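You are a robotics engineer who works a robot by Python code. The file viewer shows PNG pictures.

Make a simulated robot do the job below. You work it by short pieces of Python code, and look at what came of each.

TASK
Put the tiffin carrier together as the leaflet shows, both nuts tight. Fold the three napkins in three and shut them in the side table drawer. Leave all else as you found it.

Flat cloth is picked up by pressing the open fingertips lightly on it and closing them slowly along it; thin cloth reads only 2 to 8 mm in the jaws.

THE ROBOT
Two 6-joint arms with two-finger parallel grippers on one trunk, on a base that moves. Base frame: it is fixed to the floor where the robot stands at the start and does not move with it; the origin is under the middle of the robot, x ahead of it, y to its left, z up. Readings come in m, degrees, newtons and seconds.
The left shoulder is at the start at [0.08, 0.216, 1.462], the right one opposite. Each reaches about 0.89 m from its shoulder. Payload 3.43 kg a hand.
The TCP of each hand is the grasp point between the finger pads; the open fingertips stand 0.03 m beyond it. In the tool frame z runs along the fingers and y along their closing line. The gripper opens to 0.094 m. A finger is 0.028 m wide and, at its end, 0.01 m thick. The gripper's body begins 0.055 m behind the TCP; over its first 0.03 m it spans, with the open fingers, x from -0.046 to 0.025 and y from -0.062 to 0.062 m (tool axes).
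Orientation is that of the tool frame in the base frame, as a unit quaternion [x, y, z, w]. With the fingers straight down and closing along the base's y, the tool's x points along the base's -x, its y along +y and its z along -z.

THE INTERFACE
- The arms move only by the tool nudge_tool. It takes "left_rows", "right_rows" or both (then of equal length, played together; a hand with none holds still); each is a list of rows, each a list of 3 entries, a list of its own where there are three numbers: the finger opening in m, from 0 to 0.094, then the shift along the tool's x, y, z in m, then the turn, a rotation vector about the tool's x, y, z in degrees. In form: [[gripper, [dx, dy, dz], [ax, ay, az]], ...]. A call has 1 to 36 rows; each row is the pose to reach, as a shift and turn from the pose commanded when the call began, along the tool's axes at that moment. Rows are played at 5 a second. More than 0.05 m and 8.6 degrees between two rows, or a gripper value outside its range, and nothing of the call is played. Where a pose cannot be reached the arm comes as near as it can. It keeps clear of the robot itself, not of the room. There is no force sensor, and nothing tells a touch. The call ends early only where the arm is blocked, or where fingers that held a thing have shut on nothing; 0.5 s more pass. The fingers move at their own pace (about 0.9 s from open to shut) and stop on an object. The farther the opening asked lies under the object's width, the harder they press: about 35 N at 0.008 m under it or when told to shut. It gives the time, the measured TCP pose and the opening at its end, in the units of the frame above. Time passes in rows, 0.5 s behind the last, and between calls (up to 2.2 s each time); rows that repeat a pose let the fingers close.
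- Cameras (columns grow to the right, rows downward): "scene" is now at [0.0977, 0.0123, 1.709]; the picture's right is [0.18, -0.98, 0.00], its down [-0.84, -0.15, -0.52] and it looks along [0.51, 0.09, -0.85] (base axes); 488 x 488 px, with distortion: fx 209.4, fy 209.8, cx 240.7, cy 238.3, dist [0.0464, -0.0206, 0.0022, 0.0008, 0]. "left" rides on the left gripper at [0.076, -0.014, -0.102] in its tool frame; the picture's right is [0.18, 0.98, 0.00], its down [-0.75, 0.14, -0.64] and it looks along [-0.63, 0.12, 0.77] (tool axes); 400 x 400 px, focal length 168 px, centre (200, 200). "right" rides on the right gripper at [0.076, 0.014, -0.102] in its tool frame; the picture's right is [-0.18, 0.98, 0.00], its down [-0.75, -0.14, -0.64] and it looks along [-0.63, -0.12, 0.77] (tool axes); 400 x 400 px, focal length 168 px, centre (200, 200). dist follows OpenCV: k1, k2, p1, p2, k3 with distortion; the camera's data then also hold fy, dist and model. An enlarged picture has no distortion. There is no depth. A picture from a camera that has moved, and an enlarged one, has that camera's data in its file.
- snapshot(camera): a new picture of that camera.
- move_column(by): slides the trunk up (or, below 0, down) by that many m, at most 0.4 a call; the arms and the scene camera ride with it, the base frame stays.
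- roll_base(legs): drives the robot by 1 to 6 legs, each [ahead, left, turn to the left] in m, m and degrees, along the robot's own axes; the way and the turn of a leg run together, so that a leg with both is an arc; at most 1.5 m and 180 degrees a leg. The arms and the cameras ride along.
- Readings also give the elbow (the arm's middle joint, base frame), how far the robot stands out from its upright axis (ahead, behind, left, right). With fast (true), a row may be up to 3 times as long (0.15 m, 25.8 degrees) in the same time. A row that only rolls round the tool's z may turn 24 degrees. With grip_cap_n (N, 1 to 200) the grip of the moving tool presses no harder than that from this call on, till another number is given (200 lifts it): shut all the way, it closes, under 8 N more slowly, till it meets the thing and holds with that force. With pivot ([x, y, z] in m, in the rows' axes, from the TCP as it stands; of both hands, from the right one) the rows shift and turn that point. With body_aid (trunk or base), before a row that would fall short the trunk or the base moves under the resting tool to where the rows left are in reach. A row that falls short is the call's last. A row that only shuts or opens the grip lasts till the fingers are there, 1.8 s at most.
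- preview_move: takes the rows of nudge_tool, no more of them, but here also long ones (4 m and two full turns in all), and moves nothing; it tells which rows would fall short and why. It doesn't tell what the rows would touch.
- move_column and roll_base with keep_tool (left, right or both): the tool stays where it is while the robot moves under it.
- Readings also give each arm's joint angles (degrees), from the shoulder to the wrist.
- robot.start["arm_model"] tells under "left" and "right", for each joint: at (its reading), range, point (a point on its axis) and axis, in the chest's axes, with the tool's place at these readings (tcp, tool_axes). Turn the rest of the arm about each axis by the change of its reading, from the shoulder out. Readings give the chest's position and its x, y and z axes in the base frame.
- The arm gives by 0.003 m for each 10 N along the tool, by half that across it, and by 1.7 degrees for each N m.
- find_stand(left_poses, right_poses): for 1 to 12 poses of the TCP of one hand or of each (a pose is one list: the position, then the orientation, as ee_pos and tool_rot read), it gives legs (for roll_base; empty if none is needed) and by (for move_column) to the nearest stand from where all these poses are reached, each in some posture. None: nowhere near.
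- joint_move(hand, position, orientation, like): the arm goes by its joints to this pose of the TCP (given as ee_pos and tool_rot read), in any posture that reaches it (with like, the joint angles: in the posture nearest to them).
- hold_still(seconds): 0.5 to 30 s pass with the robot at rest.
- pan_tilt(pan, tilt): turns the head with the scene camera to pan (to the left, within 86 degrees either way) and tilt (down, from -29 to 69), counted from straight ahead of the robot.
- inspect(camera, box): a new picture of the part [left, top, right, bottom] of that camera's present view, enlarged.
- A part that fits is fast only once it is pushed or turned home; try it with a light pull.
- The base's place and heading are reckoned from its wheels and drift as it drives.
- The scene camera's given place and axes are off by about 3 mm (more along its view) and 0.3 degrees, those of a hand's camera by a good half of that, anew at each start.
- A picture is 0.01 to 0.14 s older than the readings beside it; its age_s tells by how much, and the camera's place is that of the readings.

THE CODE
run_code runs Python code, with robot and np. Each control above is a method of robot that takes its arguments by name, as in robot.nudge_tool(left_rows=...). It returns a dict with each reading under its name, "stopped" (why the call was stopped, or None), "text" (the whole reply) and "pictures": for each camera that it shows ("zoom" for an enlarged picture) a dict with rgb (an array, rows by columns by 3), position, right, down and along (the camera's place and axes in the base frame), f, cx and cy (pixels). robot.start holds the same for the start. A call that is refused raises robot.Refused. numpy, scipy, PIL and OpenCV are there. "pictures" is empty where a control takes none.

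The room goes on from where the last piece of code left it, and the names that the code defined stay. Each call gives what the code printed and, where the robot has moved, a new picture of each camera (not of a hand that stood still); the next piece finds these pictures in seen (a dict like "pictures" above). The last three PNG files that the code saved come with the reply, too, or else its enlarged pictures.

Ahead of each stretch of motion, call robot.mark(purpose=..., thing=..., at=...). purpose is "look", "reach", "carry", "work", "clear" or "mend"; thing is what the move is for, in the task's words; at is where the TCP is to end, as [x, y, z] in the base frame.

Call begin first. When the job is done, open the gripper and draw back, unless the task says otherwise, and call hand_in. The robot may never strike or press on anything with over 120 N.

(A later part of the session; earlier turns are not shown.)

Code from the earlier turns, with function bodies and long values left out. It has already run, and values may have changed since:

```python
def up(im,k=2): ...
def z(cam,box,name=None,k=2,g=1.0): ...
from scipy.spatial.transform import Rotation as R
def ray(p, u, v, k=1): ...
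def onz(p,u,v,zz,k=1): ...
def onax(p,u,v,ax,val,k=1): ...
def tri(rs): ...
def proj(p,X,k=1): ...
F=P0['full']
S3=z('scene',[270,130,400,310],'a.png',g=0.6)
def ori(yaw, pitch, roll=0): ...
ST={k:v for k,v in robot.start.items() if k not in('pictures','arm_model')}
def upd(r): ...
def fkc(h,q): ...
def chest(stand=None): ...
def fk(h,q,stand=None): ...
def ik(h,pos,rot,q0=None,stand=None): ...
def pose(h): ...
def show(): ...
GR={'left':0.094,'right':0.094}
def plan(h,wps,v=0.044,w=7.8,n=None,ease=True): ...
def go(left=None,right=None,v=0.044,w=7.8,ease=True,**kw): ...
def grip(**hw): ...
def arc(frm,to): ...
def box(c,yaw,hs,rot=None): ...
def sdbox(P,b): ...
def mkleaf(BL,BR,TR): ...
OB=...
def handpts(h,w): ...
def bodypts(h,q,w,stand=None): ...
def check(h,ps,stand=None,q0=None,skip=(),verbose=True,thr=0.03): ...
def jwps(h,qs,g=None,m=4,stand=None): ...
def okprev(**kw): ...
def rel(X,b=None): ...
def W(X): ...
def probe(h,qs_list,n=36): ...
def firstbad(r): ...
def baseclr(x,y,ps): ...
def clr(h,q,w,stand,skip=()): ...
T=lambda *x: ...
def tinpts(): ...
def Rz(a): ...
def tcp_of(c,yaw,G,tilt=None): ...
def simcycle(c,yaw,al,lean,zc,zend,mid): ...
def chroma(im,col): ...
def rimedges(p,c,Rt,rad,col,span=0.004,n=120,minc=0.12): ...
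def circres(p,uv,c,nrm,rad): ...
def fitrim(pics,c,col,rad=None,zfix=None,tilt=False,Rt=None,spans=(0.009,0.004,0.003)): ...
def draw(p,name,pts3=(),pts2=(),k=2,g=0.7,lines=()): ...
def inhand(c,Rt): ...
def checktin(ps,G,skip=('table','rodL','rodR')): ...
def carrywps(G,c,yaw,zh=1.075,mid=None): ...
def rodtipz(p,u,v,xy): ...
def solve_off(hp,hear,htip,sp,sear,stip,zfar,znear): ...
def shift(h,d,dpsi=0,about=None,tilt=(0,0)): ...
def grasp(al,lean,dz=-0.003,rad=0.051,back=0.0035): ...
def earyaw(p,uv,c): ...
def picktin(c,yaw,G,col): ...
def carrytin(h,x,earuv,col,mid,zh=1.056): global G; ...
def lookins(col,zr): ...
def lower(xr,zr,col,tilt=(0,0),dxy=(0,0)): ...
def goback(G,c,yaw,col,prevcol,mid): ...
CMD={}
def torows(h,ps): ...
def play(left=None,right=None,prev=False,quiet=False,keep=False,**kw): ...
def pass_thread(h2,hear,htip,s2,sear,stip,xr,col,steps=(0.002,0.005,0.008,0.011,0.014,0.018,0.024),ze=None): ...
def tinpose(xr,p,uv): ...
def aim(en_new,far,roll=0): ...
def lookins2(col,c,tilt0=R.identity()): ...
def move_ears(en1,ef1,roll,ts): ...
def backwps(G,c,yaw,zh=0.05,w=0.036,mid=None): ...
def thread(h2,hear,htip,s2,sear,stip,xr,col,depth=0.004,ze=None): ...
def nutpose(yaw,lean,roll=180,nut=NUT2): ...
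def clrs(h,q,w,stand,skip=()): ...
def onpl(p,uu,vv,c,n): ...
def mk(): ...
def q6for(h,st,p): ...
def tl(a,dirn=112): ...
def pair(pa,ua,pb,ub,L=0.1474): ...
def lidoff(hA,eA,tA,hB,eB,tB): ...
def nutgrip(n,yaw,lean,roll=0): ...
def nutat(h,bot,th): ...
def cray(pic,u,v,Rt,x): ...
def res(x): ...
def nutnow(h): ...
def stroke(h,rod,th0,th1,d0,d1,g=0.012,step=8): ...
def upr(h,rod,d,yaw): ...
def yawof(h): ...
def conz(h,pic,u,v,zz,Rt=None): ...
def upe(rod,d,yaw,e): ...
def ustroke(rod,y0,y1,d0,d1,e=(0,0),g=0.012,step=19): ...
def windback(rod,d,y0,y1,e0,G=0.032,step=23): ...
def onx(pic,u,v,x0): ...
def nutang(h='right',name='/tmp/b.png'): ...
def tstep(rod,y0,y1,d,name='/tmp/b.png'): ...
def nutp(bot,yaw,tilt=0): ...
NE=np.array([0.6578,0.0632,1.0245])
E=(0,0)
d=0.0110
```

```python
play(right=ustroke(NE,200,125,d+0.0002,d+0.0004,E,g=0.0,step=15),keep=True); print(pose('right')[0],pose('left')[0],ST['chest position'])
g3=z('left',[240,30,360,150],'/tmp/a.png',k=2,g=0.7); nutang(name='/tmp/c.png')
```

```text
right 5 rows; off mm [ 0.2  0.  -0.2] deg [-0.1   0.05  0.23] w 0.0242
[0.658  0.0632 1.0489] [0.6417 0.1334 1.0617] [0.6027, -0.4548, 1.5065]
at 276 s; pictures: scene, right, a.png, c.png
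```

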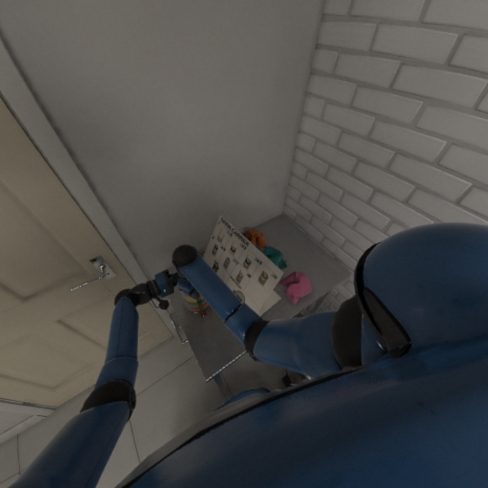

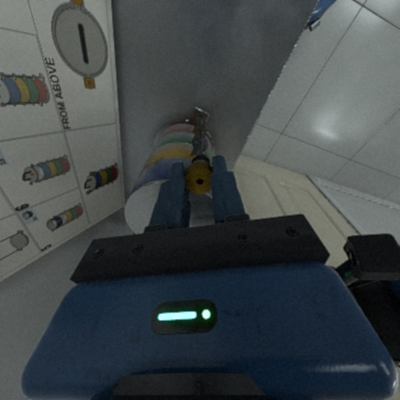

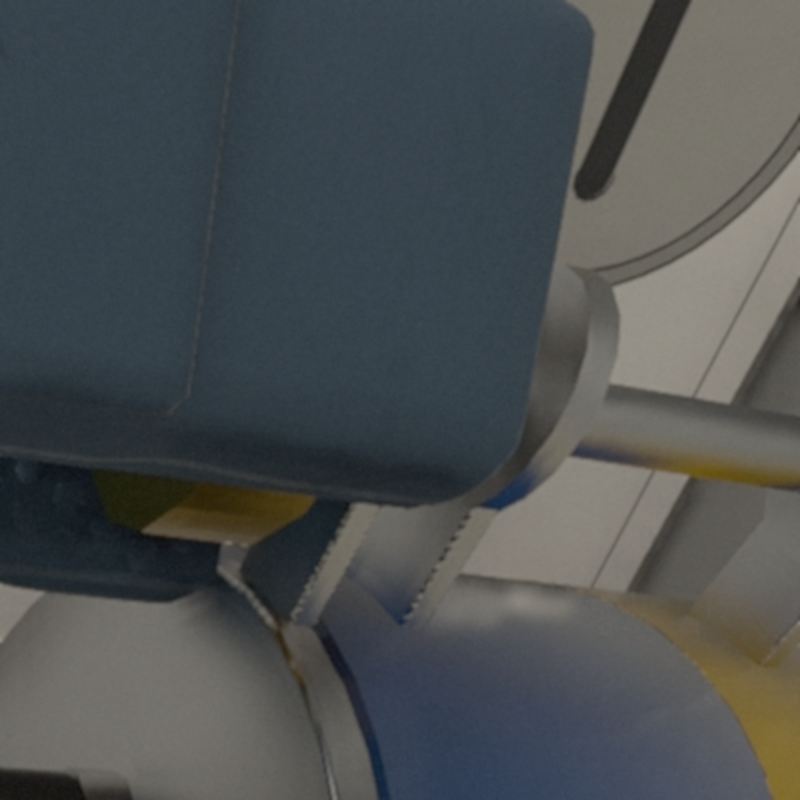

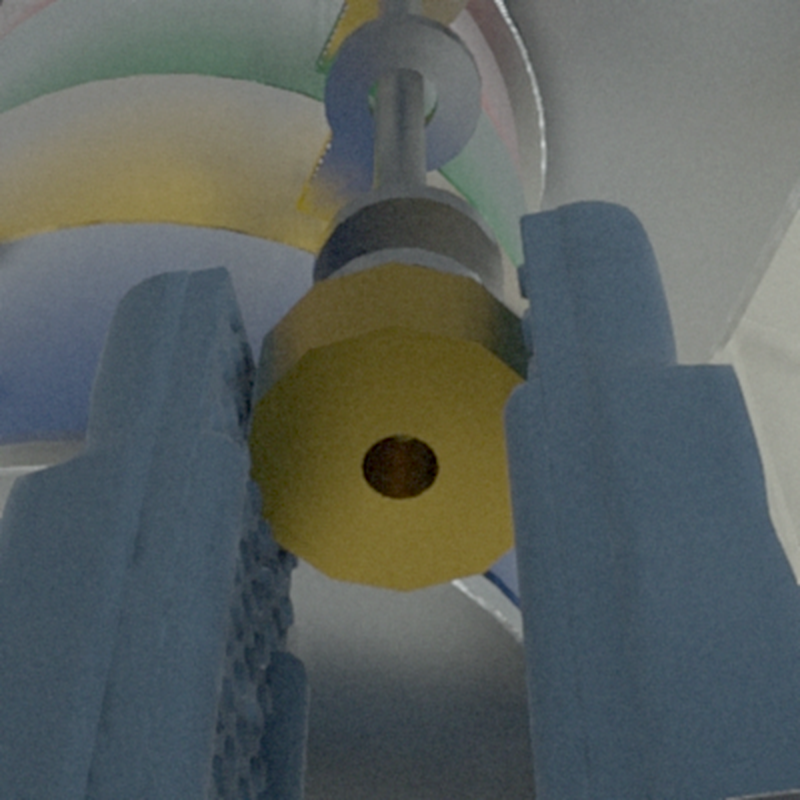

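```python
play(right=ustroke(NE,125,50,d+0.0004,d+0.0006,E,g=0.0,step=15),keep=True); print(pose('right')[0],pose('left')[0],ST['chest position'])
g3=z('left',[240,30,360,150],'/tmp/a.png',k=2,g=0.7); nutang(name='/tmp/c.png')
```

```text
right 5 rows; off mm [ 0.4 -0.2 -0.2] deg [0.21 0.1  0.31] w 0.0242
[0.6582 0.063  1.0487] [0.642  0.1331 1.0616] [0.6028, -0.455, 1.5065]
at 277 s; pictures: scene, right, a.png, c.png
```

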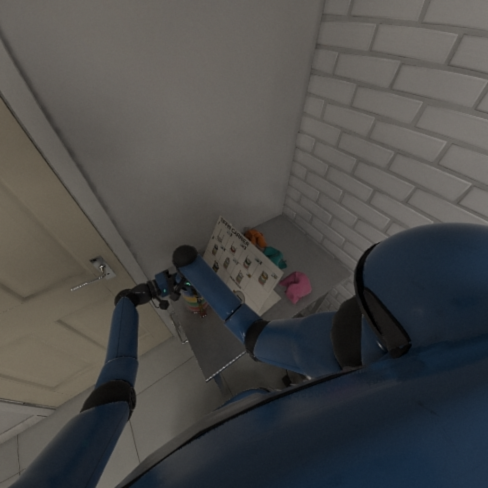

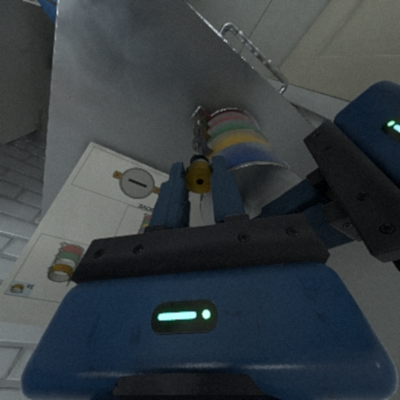

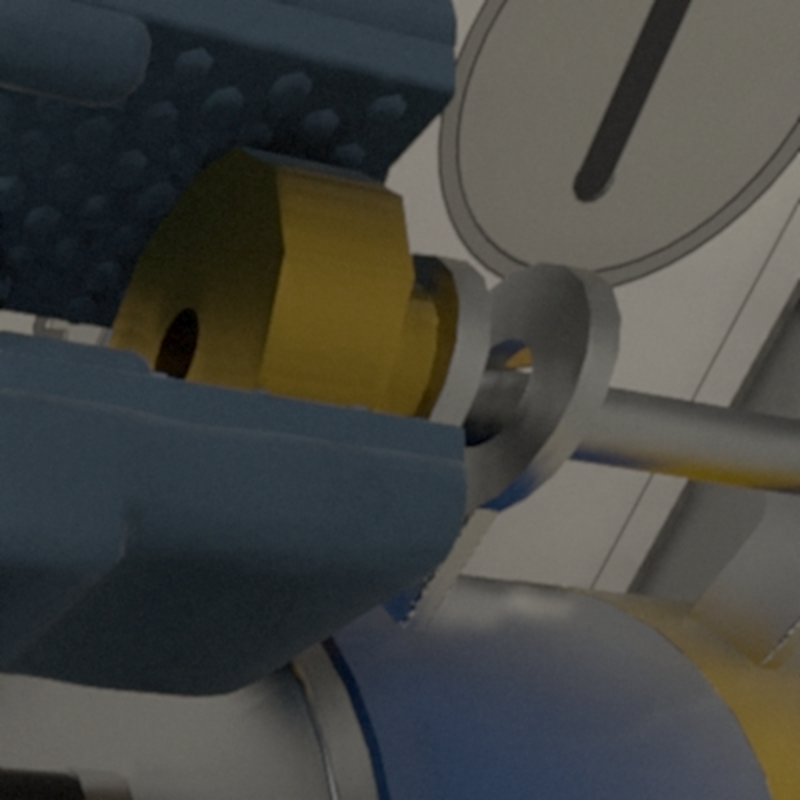

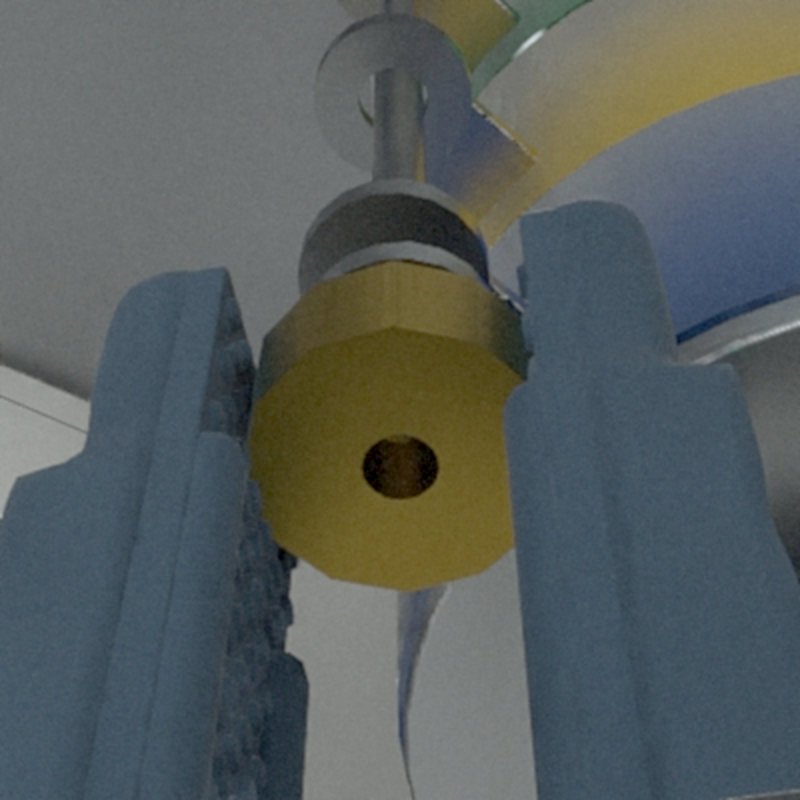

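```python
play(right=ustroke(NE,50,-25,d+0.0006,d+0.0008,E,g=0.0,step=15),keep=True); print(pose('right')[0],pose('left')[0],ST['chest position'])
g3=z('left',[240,30,360,150],'/tmp/a.png',k=2,g=0.7); nutang(name='/tmp/c.png')
```

```text
right 5 rows; off mm [ 0.3 -0.3 -0.2] deg [ 0.22 -0.05 -0.07] w 0.0242
[0.6581 0.0629 1.0485] [0.6423 0.1329 1.0615] [0.6028, -0.4551, 1.5065]
at 278 s; pictures: scene, right, a.png, c.png
```

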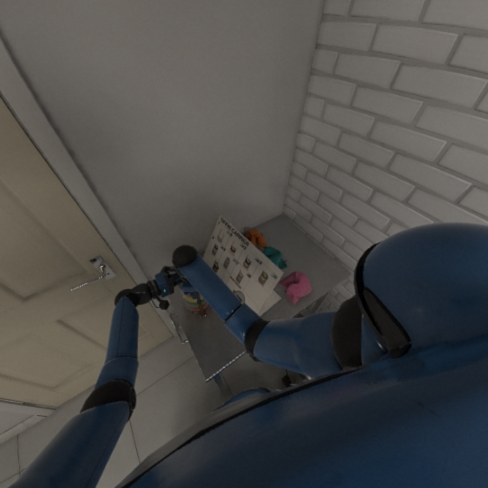

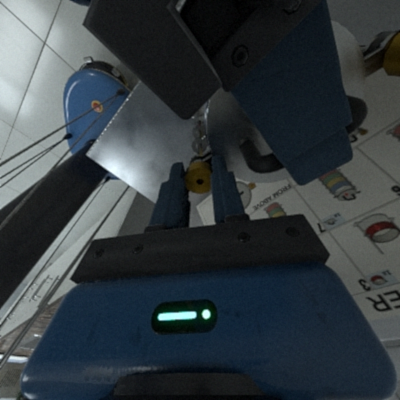

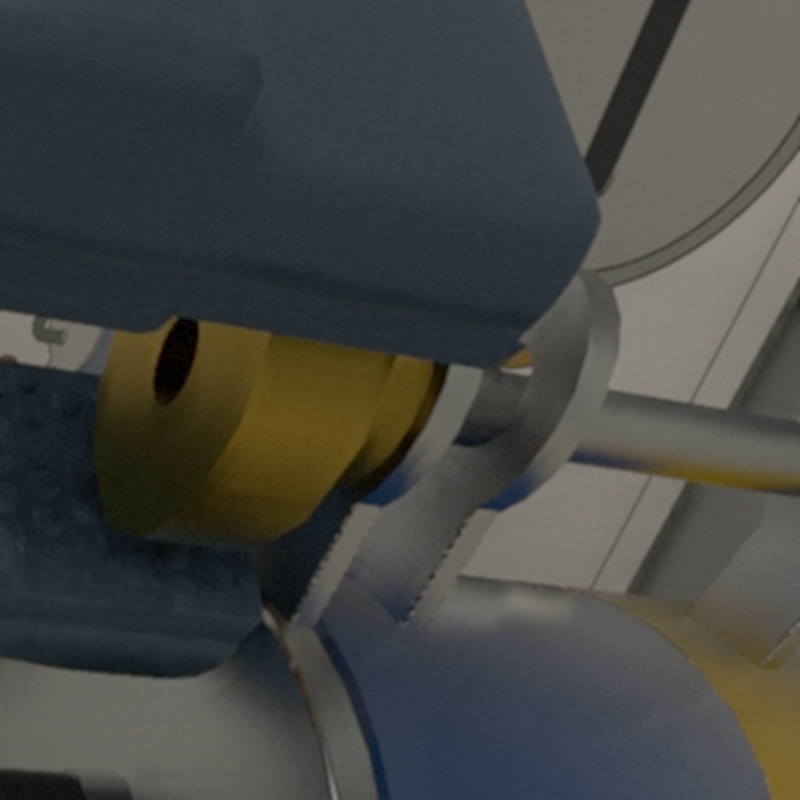

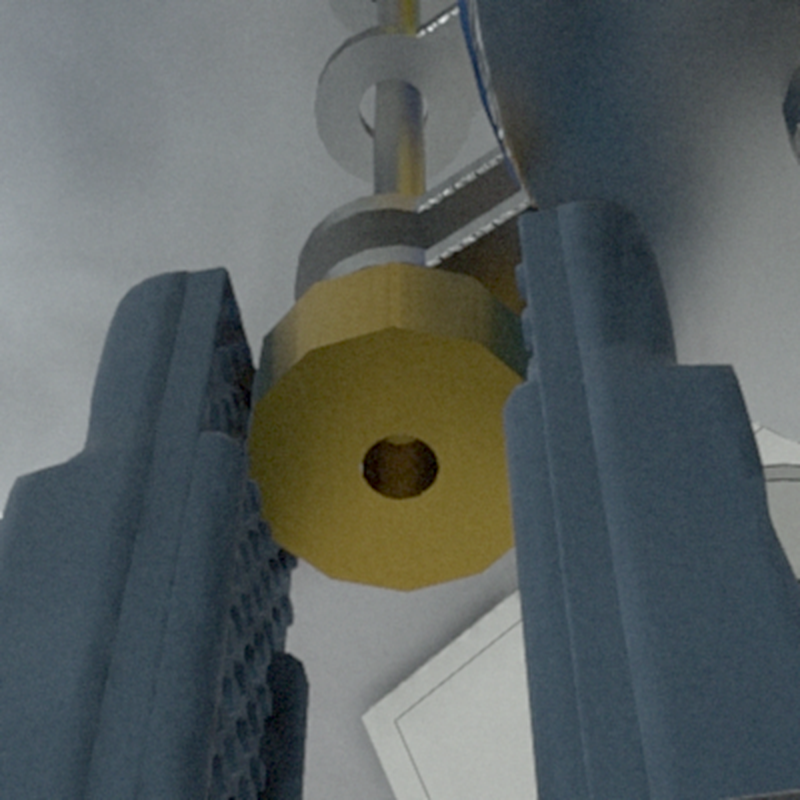

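```python
play(right=ustroke(NE,-25,-56,d+0.0008,d+0.0009,E,g=0.0,step=11),keep=True); print(pose('right')[0],pose('left')[0],ST['chest position'])
nutang(name='/tmp/b.png')
d=0.0118
play(right=windback(NE,d,-56,274,E),keep=True); grip(right=0.0); print(pose('right')[0],yawof('right'))
play(right=ustroke(NE,274,199,d,d+0.0002,E,g=0.0,step=15),keep=True); print(pose('right')[0],pose('left')[0],ST['chest position'])
g3=z('left',[240,30,360,150],'/tmp/a.png',k=2,g=0.7); nutang(name='/tmp/c.png')
```

```text
right 3 rows; off mm [ 0.3 -0.3 -0.2] deg [0.21 0.15 0.46] w 0.0242
[0.6581 0.0629 1.0484] [0.6424 0.1329 1.0615] [0.6029, -0.455, 1.5065]
right 18 rows; off mm [ 0.9 -0.2 -0.1] deg [-0.07 -0.25 -0.11] w 0.0324
{'right': 0.0257} None
[0.6582 0.0628 1.0484] -86.0279742664073
right 5 rows; off mm [0.6 0.  0. ] deg [0.23 0.04 0.45] w 0.025
[0.6584 0.0632 1.0485] [0.6422 0.1331 1.0615] [0.603, -0.4549, 1.5065]
at 286 s; pictures: scene, right, b.png, a.png, c.png
```

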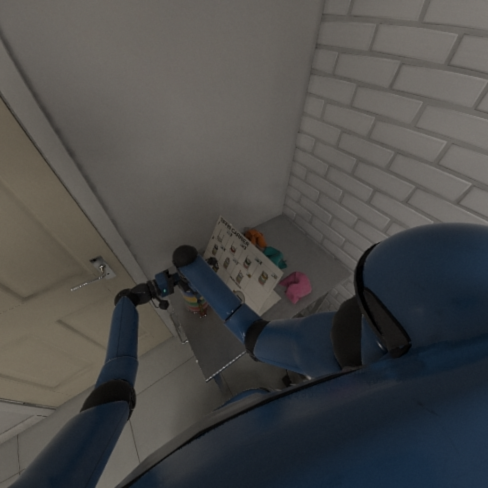

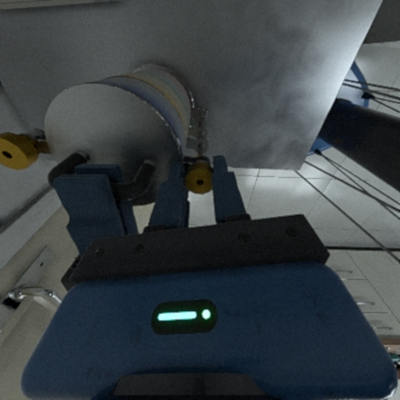

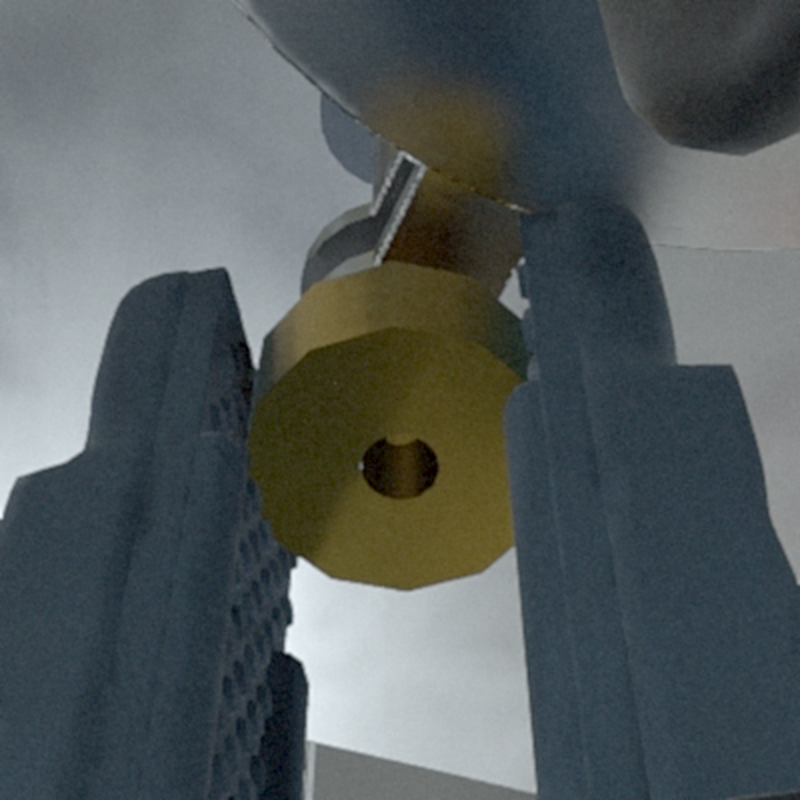

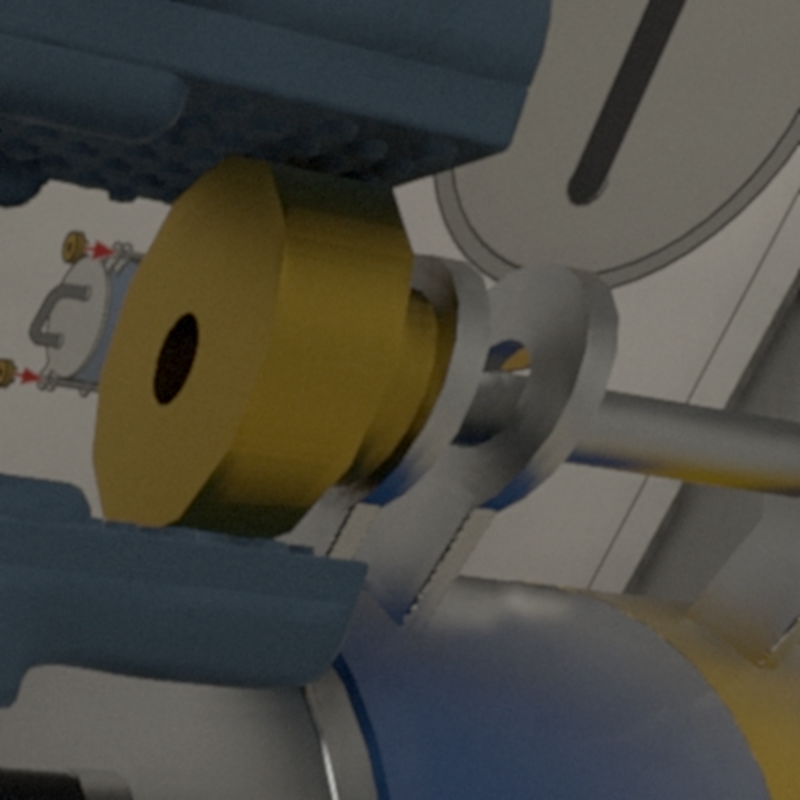

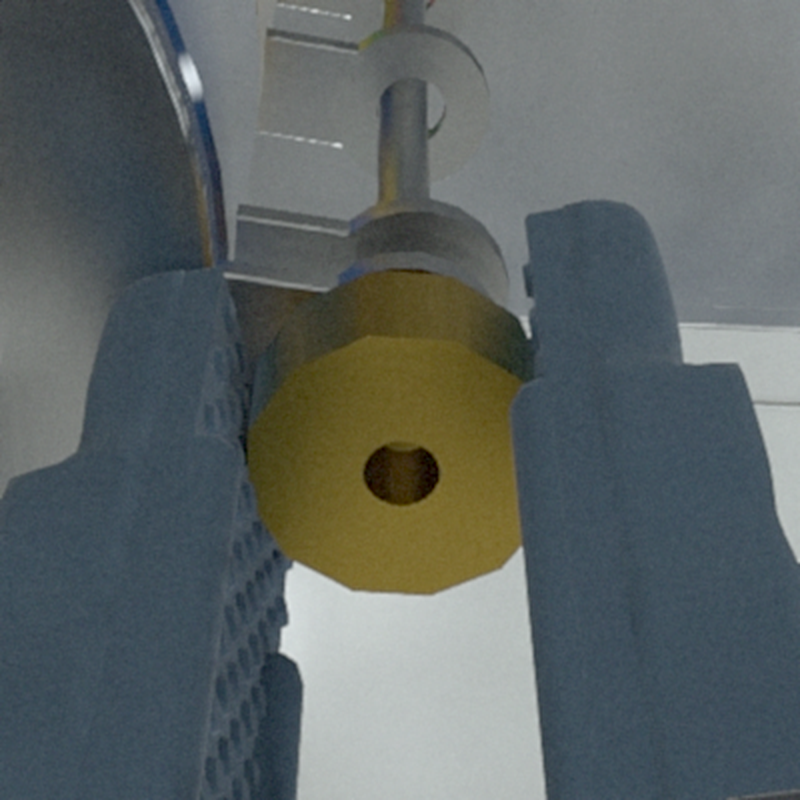

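```python
g0=z('left',[240,30,360,150],'/tmp/b.png',k=2,g=0.7)
play(right=ustroke(NE,199,164,d+0.0002,d+0.0002,E,g=0.0,step=7),keep=True); print(pose('right')[0],pose('left')[0],ST['chest position'])
g3=z('left',[240,30,360,150],'/tmp/a.png',k=2,g=0.7); n9=nutang(name='/tmp/c.png')
```

```text
right 5 rows; off mm [ 0.7 -0.3 -0.1] deg [0.02 0.11 0.02] w 0.0242
[0.6585 0.0629 1.0484] [0.6422 0.1331 1.0615] [0.6033, -0.4551, 1.5065]
at 287 s; pictures: scene, right, b.png, a.png, c.png
```

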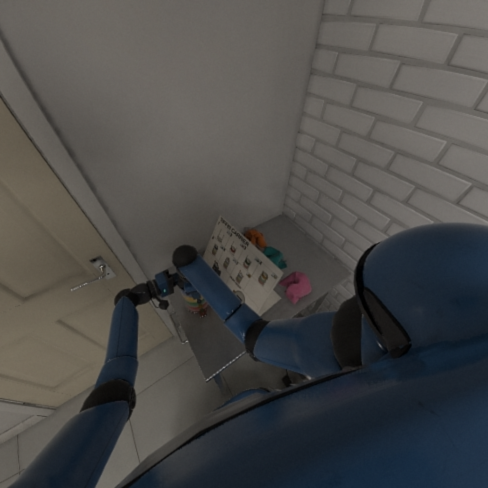

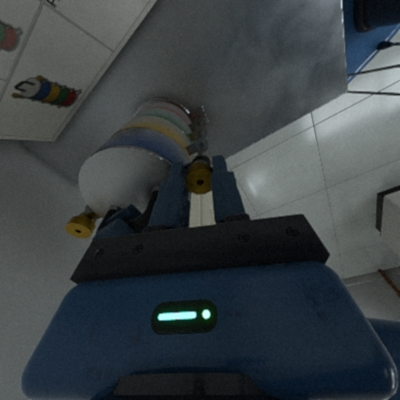

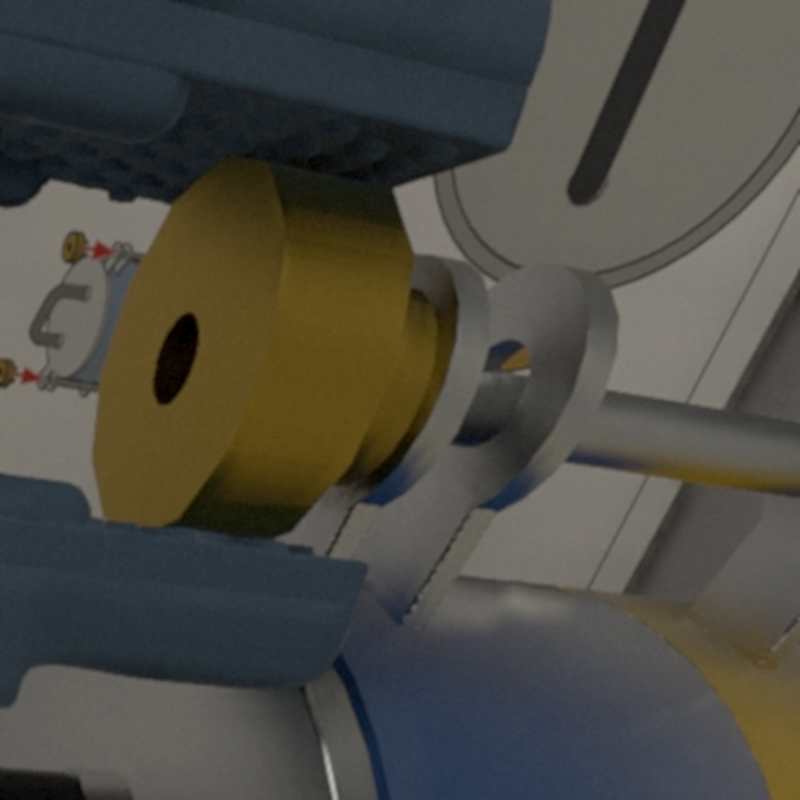

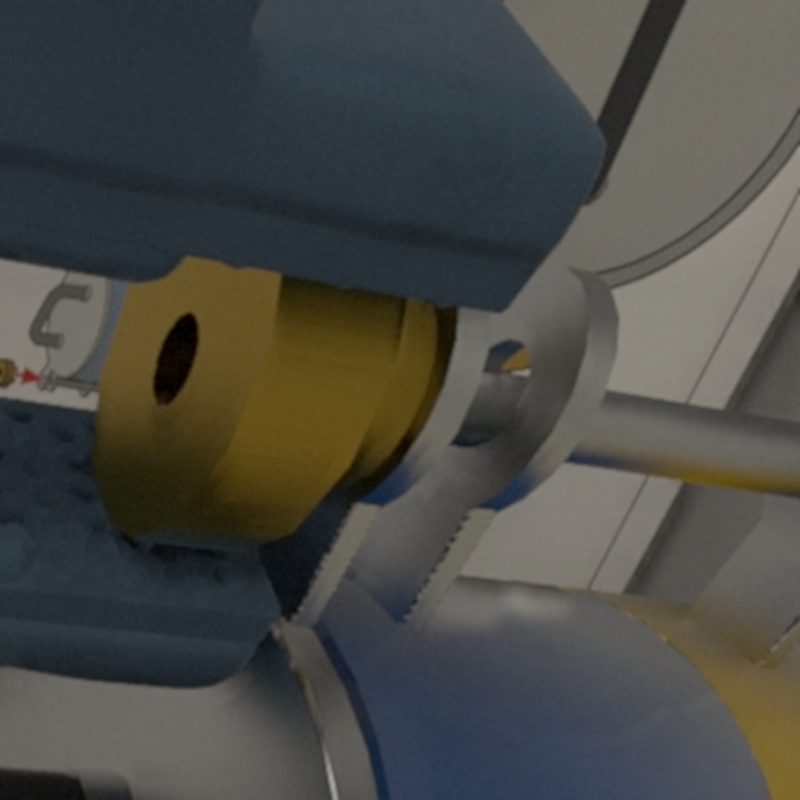

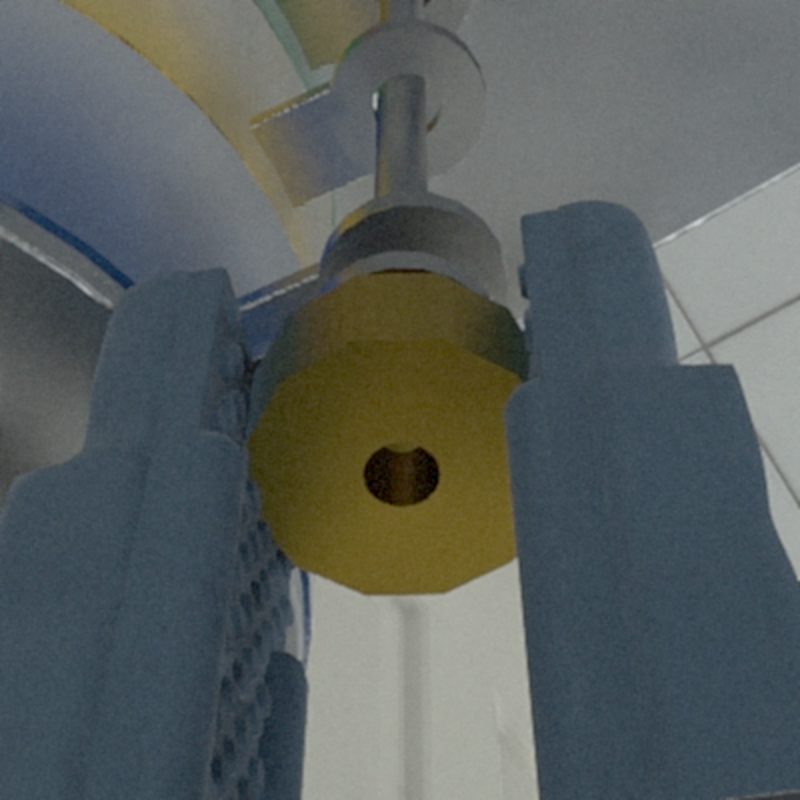

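```python
def tighten(rod,y,d,ymin=-55,chunk=37,maxn=8):
    for i in range(maxn):
        y1=max(y-chunk,ymin)
        play(right=ustroke(rod,y,y1,d,d+0.0001,(0,0),g=0.0,step=12.5),keep=True,quiet=True); d+=0.0001; y=y1
        lag=np.degrees((pose('right')[1]*CMD['right'][1].inv()).as_rotvec())[2]; w=ST['right_gripper_width']
        print(y,'lag',round(lag,2),'w',w,pose('right')[0],pose('left')[0])
        if w>0.0246 or lag>0.8 or y<=ymin: break
    return y,d
y,d=tighten(NE,164,0.0120,maxn=2)
g3=z('left',[240,30,360,150],'/tmp/a.png',k=2,g=0.7); n9=nutang(name='/tmp/c.png')
```

```text
127 lag 0.02 w 0.0254 [0.6585 0.0627 1.0485] [0.6424 0.1332 1.0615]
at 288 s; pictures: scene, right, a.png, c.png
```

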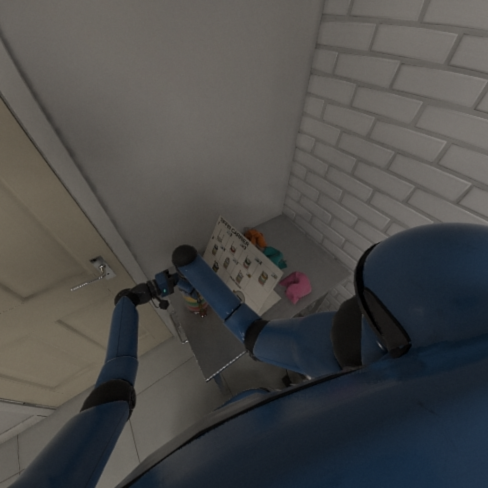

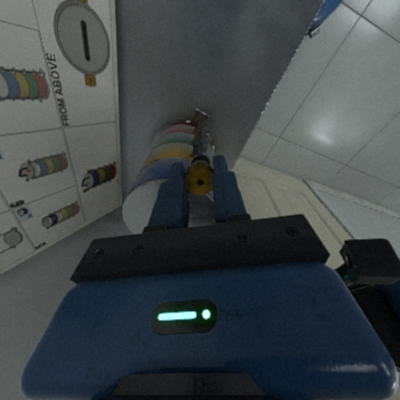

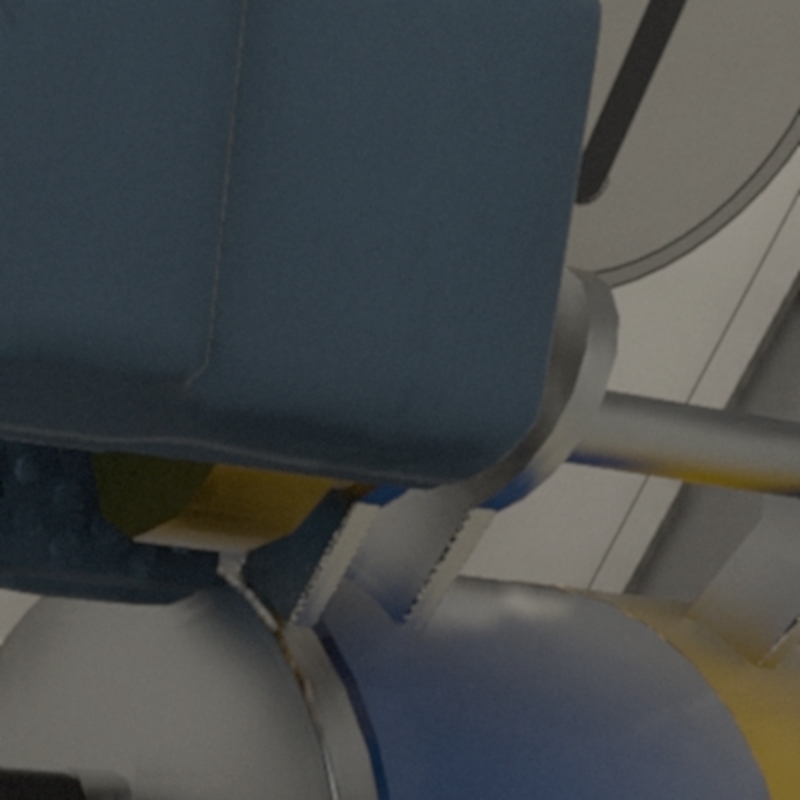

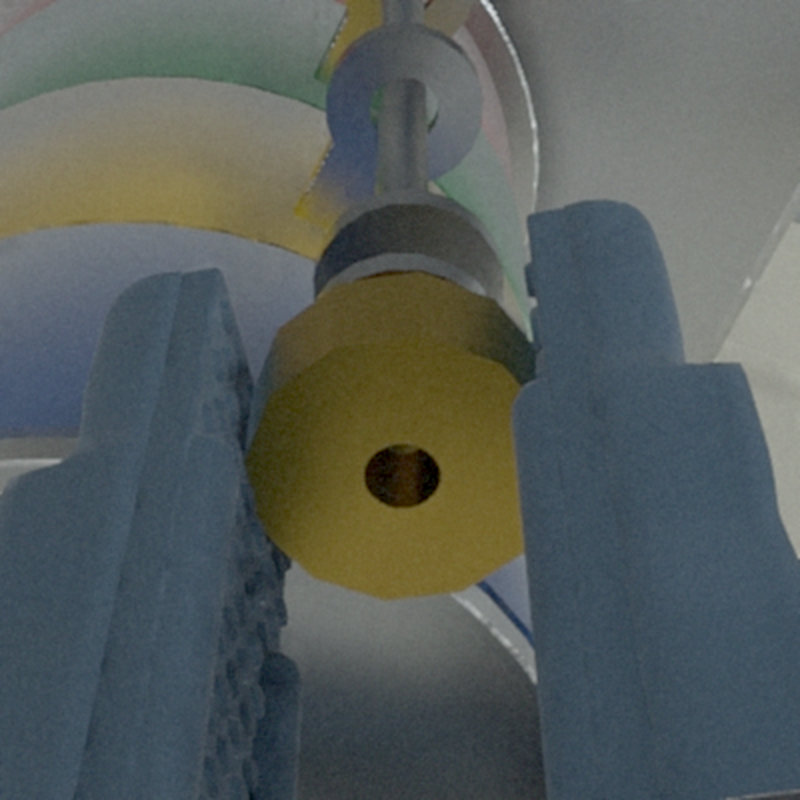

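```python
OB['rodR']=box([0.658,0.063,0.926],0,[0.013,0.013,0.108])
p0,r0=CMD['right']; GR['right']=0.034
FAR2=np.array([0.6596,0.2116,1.0245])
pf,rf=upe(FAR2,0.0115,270,(0,0))
wp=[(p0+[0.002,0,0.018],ori(134,0,0)),(np.array([0.715,0.085,1.072]),R.from_euler('x',4,degrees=True)*ori(165,0,0)),(np.array([0.73,0.16,1.08]),ori(205,0,0),0.04),(pf+[0.012,0,0.028],ori(255,0,0),0.04),(pf+[0,0,0.022],rf,0.04)]
ps=[(p0,r0,0.034)]*2+plan('right',wp)
check('right',ps,thr=0.03); okprev(right=ps)
```

```text
right 22 rows, ik err 0.0 q end [ -12.   44.    0.   54.    0.  -98. -165.] min [ -17.   17.    0.   54.   -1. -114. -165.] max [ -6.  44.   0.  98.   0. -98. -17.] step 10.0
   near: {('hand', 'rodR'): (0.005, 3), ('hand', 'rodL'): (0.01, 21), ('hand', 'stack'): (0.006, 0), ('hand', 'handle'): (0.01, 3), ('hand', 'lhand'): (-0.002, 0)}
22 rows: every row is in reach
at 288 s; pictures: scene
```

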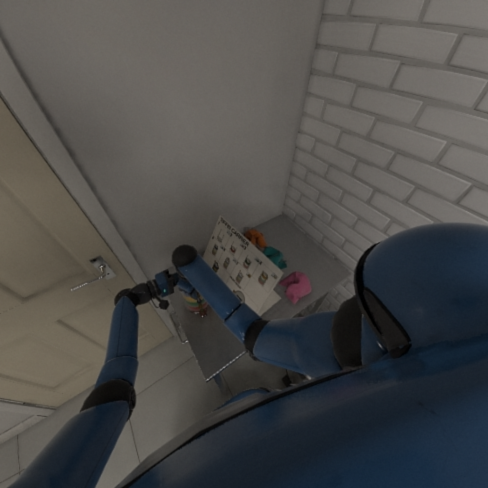

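```python
wp[0]=(p0+[0.001,0,0.023],R.from_euler('x',2,degrees=True)*ori(133,0,0))
wp[1]=(np.array([0.715,0.085,1.077]),R.from_euler('x',4,degrees=True)*ori(165,0,0))
ps=[(p0,r0,0.034)]*2+plan('right',wp)
if okprev(right=ps):
    robot.mark(purpose='reach',thing='nut',at=pf.round(3).tolist())
    play(right=ps); show()
    b20=z('right',[160,115,240,195],'/tmp/b.png',k=2,g=0.7)
    g3=z('left',[240,30,360,150],'/tmp/a.png',k=2,g=0.7)
```

```text
22 rows: every row is in reach
right 22 rows; off mm [ 1.  -0.6 -0.6] deg [-0.   -0.32 -0.16] w 0.0394
left [0.6424 0.1331 1.0615] z [ 0.975  0.142 -0.168] y [-0.173  0.024 -0.985] w 0.0109 q [-9.6, 25.6, 0.0, 52.9, 83.2, -73.5, -12.0] elb [0.407, -0.197, 1.196]
right [0.6606 0.211  1.0704] z [ 0.006 -0.    -1.   ] y [ 1.    -0.003  0.006] w 0.0394 q [-12.3, 43.5, 0.0, 54.2, -0.3, -97.8, -164.9] elb [0.743, -0.098, 1.269]
base [0.6035, -0.4564, 92.8] chest [0.6033, -0.4551, 1.5065] out [0.76, 0.36, 0.37, 0.33] t 293.2
at 293 s; pictures: scene, right, b.png, a.png
```

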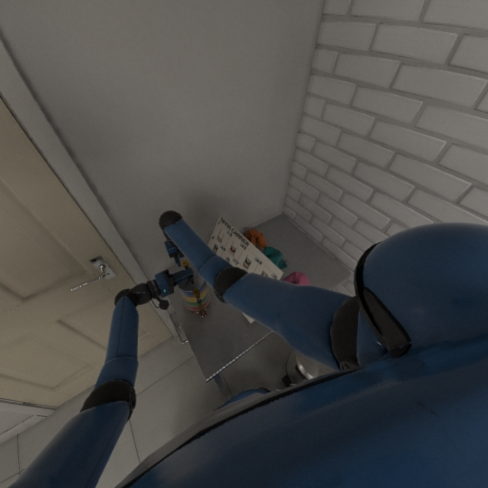

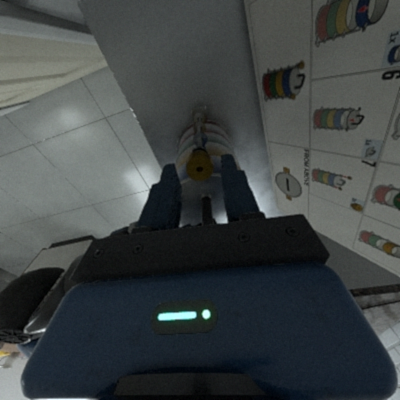

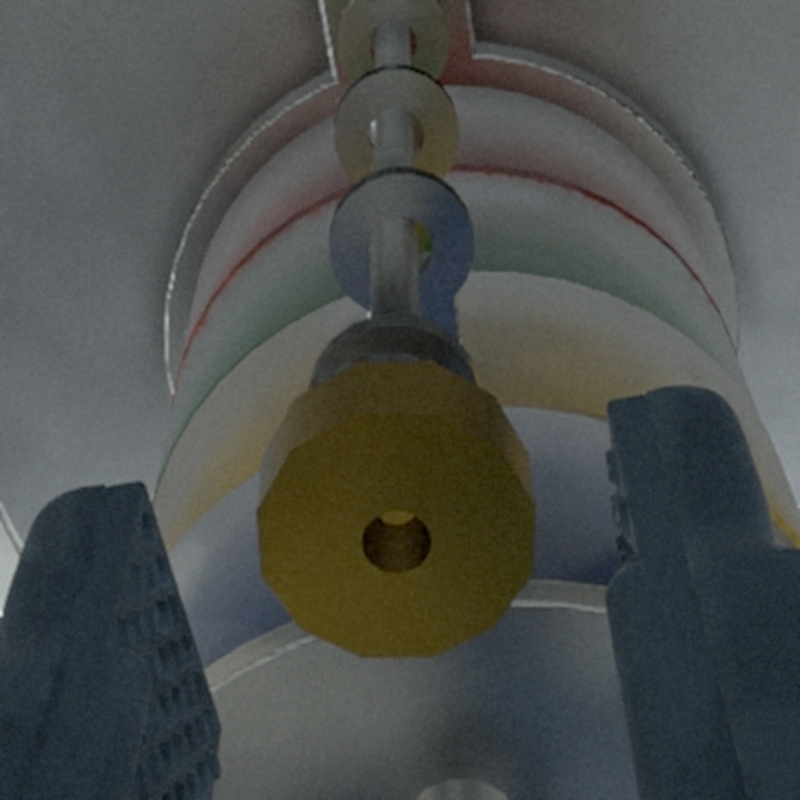

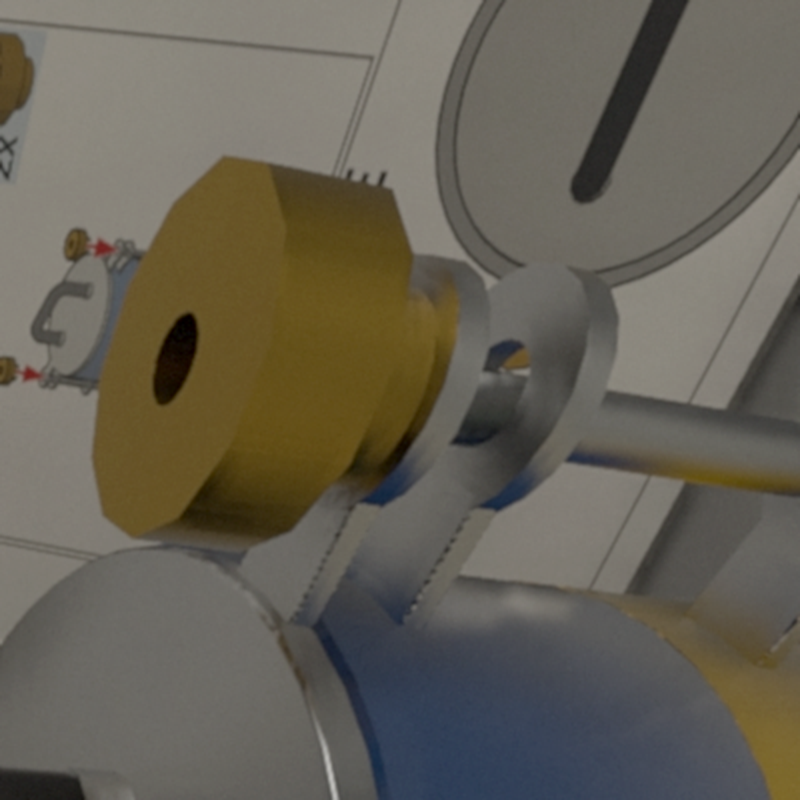

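```python
c=conz('right',b20,397,542,1.0325); print(c)
FAR2=np.array([0.6598,0.2110,1.0245]); d=0.0116
pf,rf=upe(FAR2,d,270,(0,0))
play(right=plan('right',[(pf,rf,0.034)],v=0.015),keep=True)
robot.mark(purpose='work',thing='nut',at=pf.round(3).tolist())
grip(right=0.0); nutang(name='/tmp/b.png')
y,d=tighten(FAR2,270,d,chunk=67,maxn=2)
n9=nutang(name='/tmp/c.png')
```

```text
[0.6629 0.213  1.0325]
right 3 rows; off mm [0.  0.1 0.5] deg [-0.08  0.08 -0.16] w 0.0343
{'right': 0.0242} None
203 lag 0.54 w 0.0242 [0.6605 0.2113 1.049 ] [0.6424 0.1333 1.0614]
136 lag 0.42 w 0.0242 [0.6604 0.2111 1.0488] [0.6425 0.1334 1.0613]
at 298 s; pictures: scene, right, b.png, c.png
```

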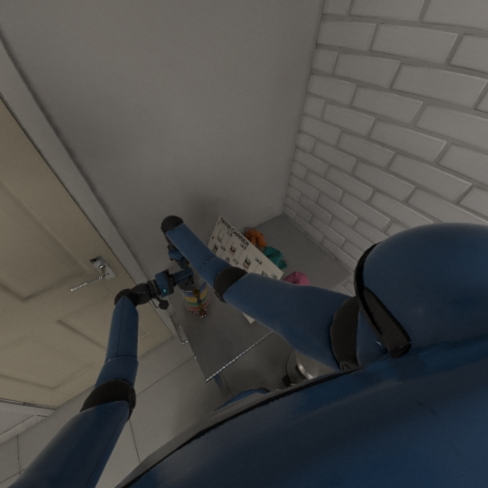

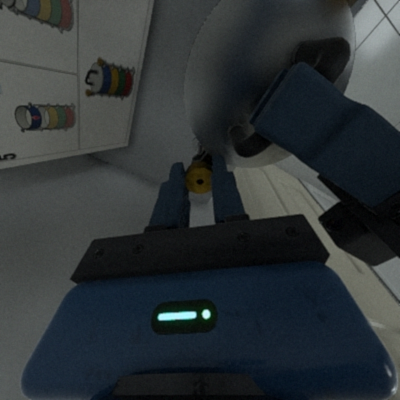

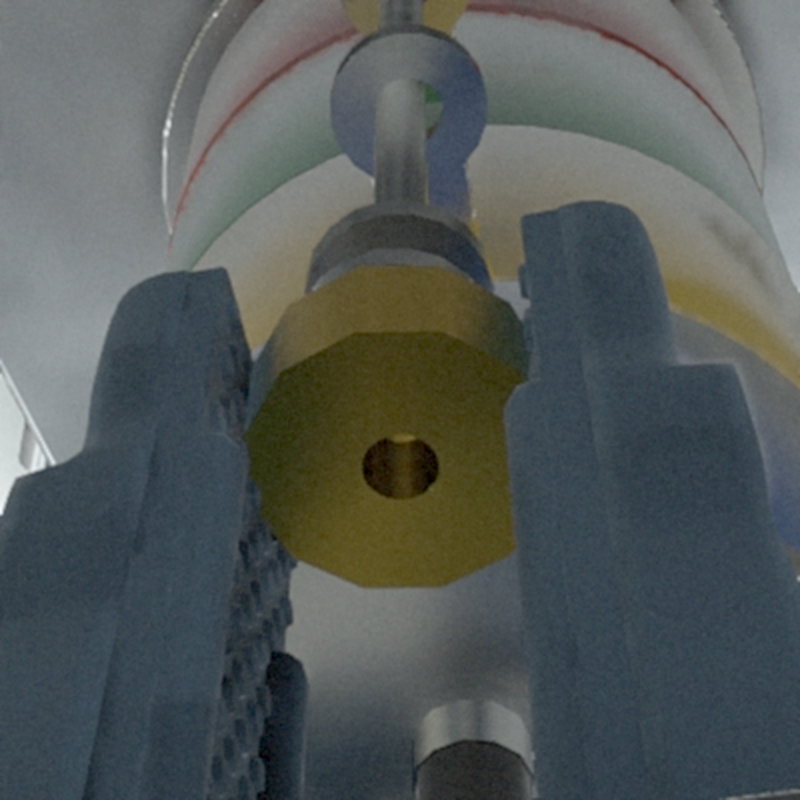

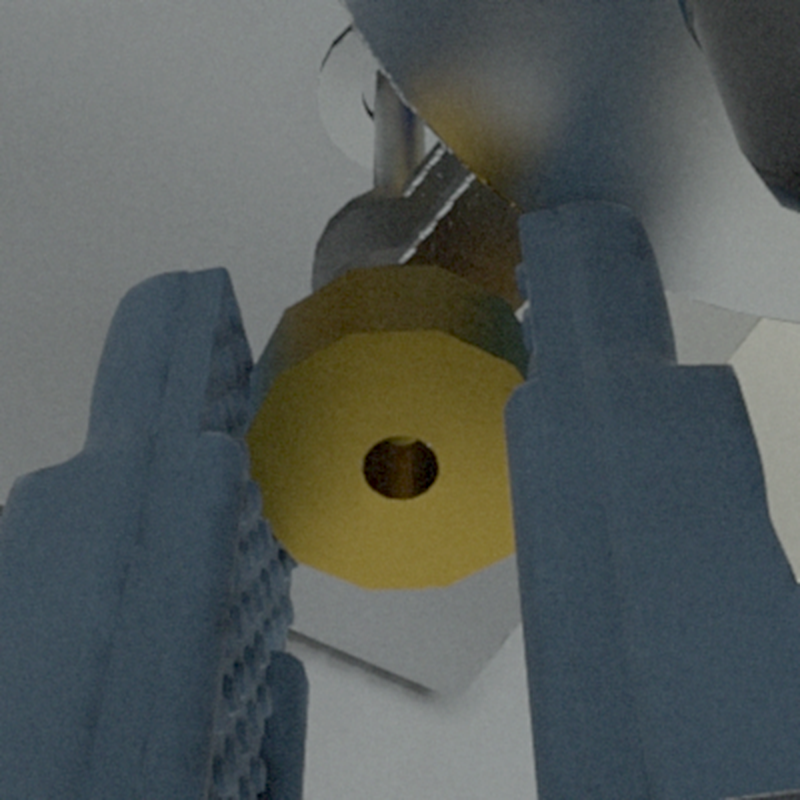

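```python
FAR2=np.array([0.6602,0.2110,1.0245])
y,d=tighten(FAR2,y,d,chunk=62,maxn=3)
n9=nutang(name='/tmp/c.png')
```

```text
74 lag 0.31 w 0.0242 [0.6604 0.2111 1.0487] [0.6425 0.1336 1.0612]
12 lag -0.07 w 0.0246 [0.6604 0.2112 1.0484] [0.6424 0.1336 1.0612]
-50 lag 0.82 w 0.0257 [0.6598 0.2121 1.0483] [0.6423 0.1337 1.0612]
at 302 s; pictures: scene, right, c.png
```

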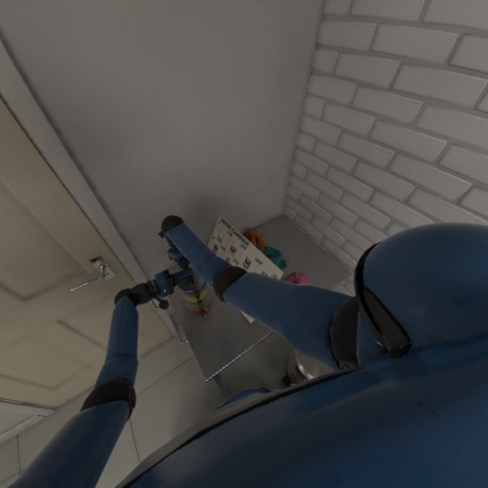

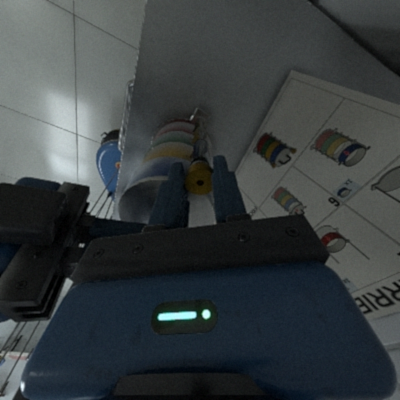

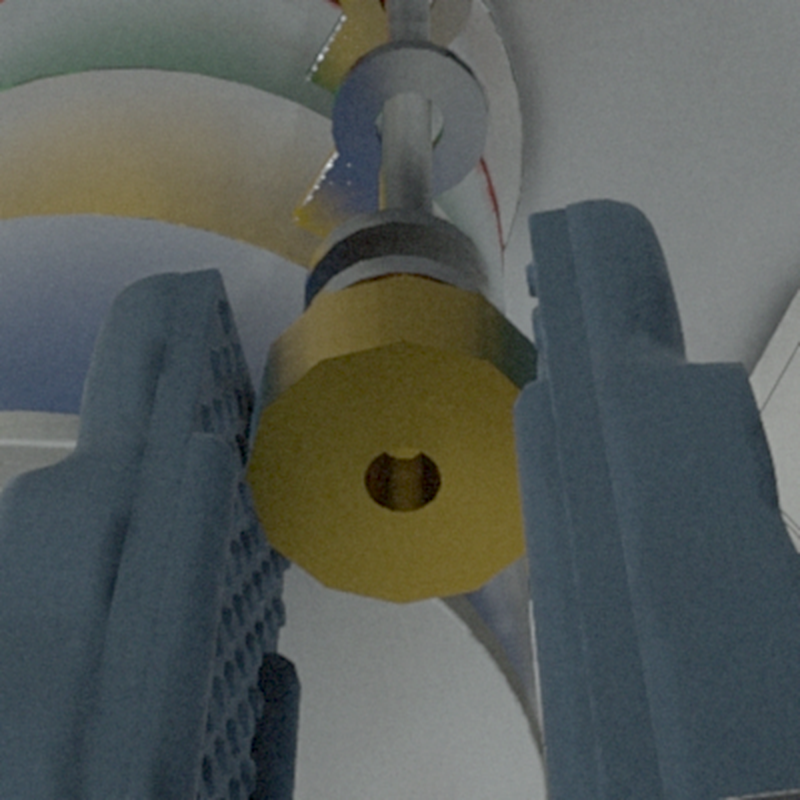

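```python
pics={k:v for k,v in globals().items() if isinstance(v,dict) and 'rgb' in v}
for k,v in pics.items():
    if v['rgb'].shape[0]>=480: print(k,np.round(v['position'],2),np.round(v['along'],2),round(v['f']))
import os; print(sorted(os.listdir('/tmp')))
```

```text
S1 [0.1  0.01 1.71] [ 0.56  0.1  -0.82] 855
S2 [0.1  0.01 1.71] [ 0.56  0.1  -0.82] 790
F [0.1  0.01 1.71] [ 0.51  0.09 -0.85] 209
S3 [0.1  0.01 1.71] [ 0.56  0.1  -0.82] 574
pt [0.1  0.01 1.71] [ 0.56  0.1  -0.82] 2320
pl_ [0.1  0.01 1.71] [ 0.56  0.1  -0.82] 2563
A [ 0.49 -0.36  1.73] [ 0.4   0.58 -0.71] 1028
B [ 0.49 -0.36  1.73] [ 0.4   0.58 -0.71] 805
s_ [ 0.58 -0.35  1.72] [ 0.34  0.58 -0.74] 978
f_ [ 0.58 -0.35  1.72] [ 0.34  0.58 -0.74] 977
sf [ 0.64 -0.35  1.55] [ 0.3   0.59 -0.74] 1284
sb [ 0.64 -0.35  1.55] [ 0.3   0.6  -0.74] 3089
sl_ [ 0.64 -0.35  1.73] [ 0.3   0.59 -0.74] 1469
sC [ 0.64 -0.36  1.77] [ 0.3   0.6  -0.74] 2056
lf [ 0.64 -0.36  1.77] [ 0.3   0.6  -0.74] 977
c1 [ 0.64 -0.35  1.64] [ 0.3   0.6  -0.74] 856
c2 [ 0.64 -0.35  1.56] [ 0.3   0.59 -0.74] 792
c3 [ 0.64 -0.35  1.77] [ 0.3   0.59 -0.74] 2056
c4 [ 0.64 -0.36  1.77] [ 0.3   0.6  -0.74] 2056
c5 [ 0.64 -0.35  1.77] [ 0.3   0.59 -0.74] 2056
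c6 [ 0.64 -0.35  1.77] [ 0.3   0.59 -0.74] 2056
c7 [ 0.64 -0.36  1.77] [ 0.3   0.6  -0.74] 2056
c8 [ 0.64 -0.36  1.77] [ 0.3   0.6  -0.74] 1468
c9 [ 0.64 -0.35  1.77] [ 0.3   0.59 -0.74] 2569
['a.png', 'b.png', 'c.png', 'r.png', 's.png']
at 302 s; pictures: none, as the robot has not moved
```

```python
def sv(p,name,k=2,g=0.8):
    im=np.clip(255*(p['rgb']/255.)**g,0,255).astype(np.uint8); up(im,k).save(name)
sv(F,'/tmp/a.png',2,0.7); sv(S3,'/tmp/b.png',2,0.7)
sp=robot.start['pictures']; print(sp.keys())
sv(sp['right'],'/tmp/c.png',2,0.7)
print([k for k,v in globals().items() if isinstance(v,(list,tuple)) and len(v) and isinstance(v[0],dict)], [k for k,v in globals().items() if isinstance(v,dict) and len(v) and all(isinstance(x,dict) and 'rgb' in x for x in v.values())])
```

```text
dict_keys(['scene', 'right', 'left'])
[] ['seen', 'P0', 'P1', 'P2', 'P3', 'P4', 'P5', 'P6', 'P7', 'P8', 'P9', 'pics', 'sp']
at 302 s; pictures: a.png, b.png, c.png
```

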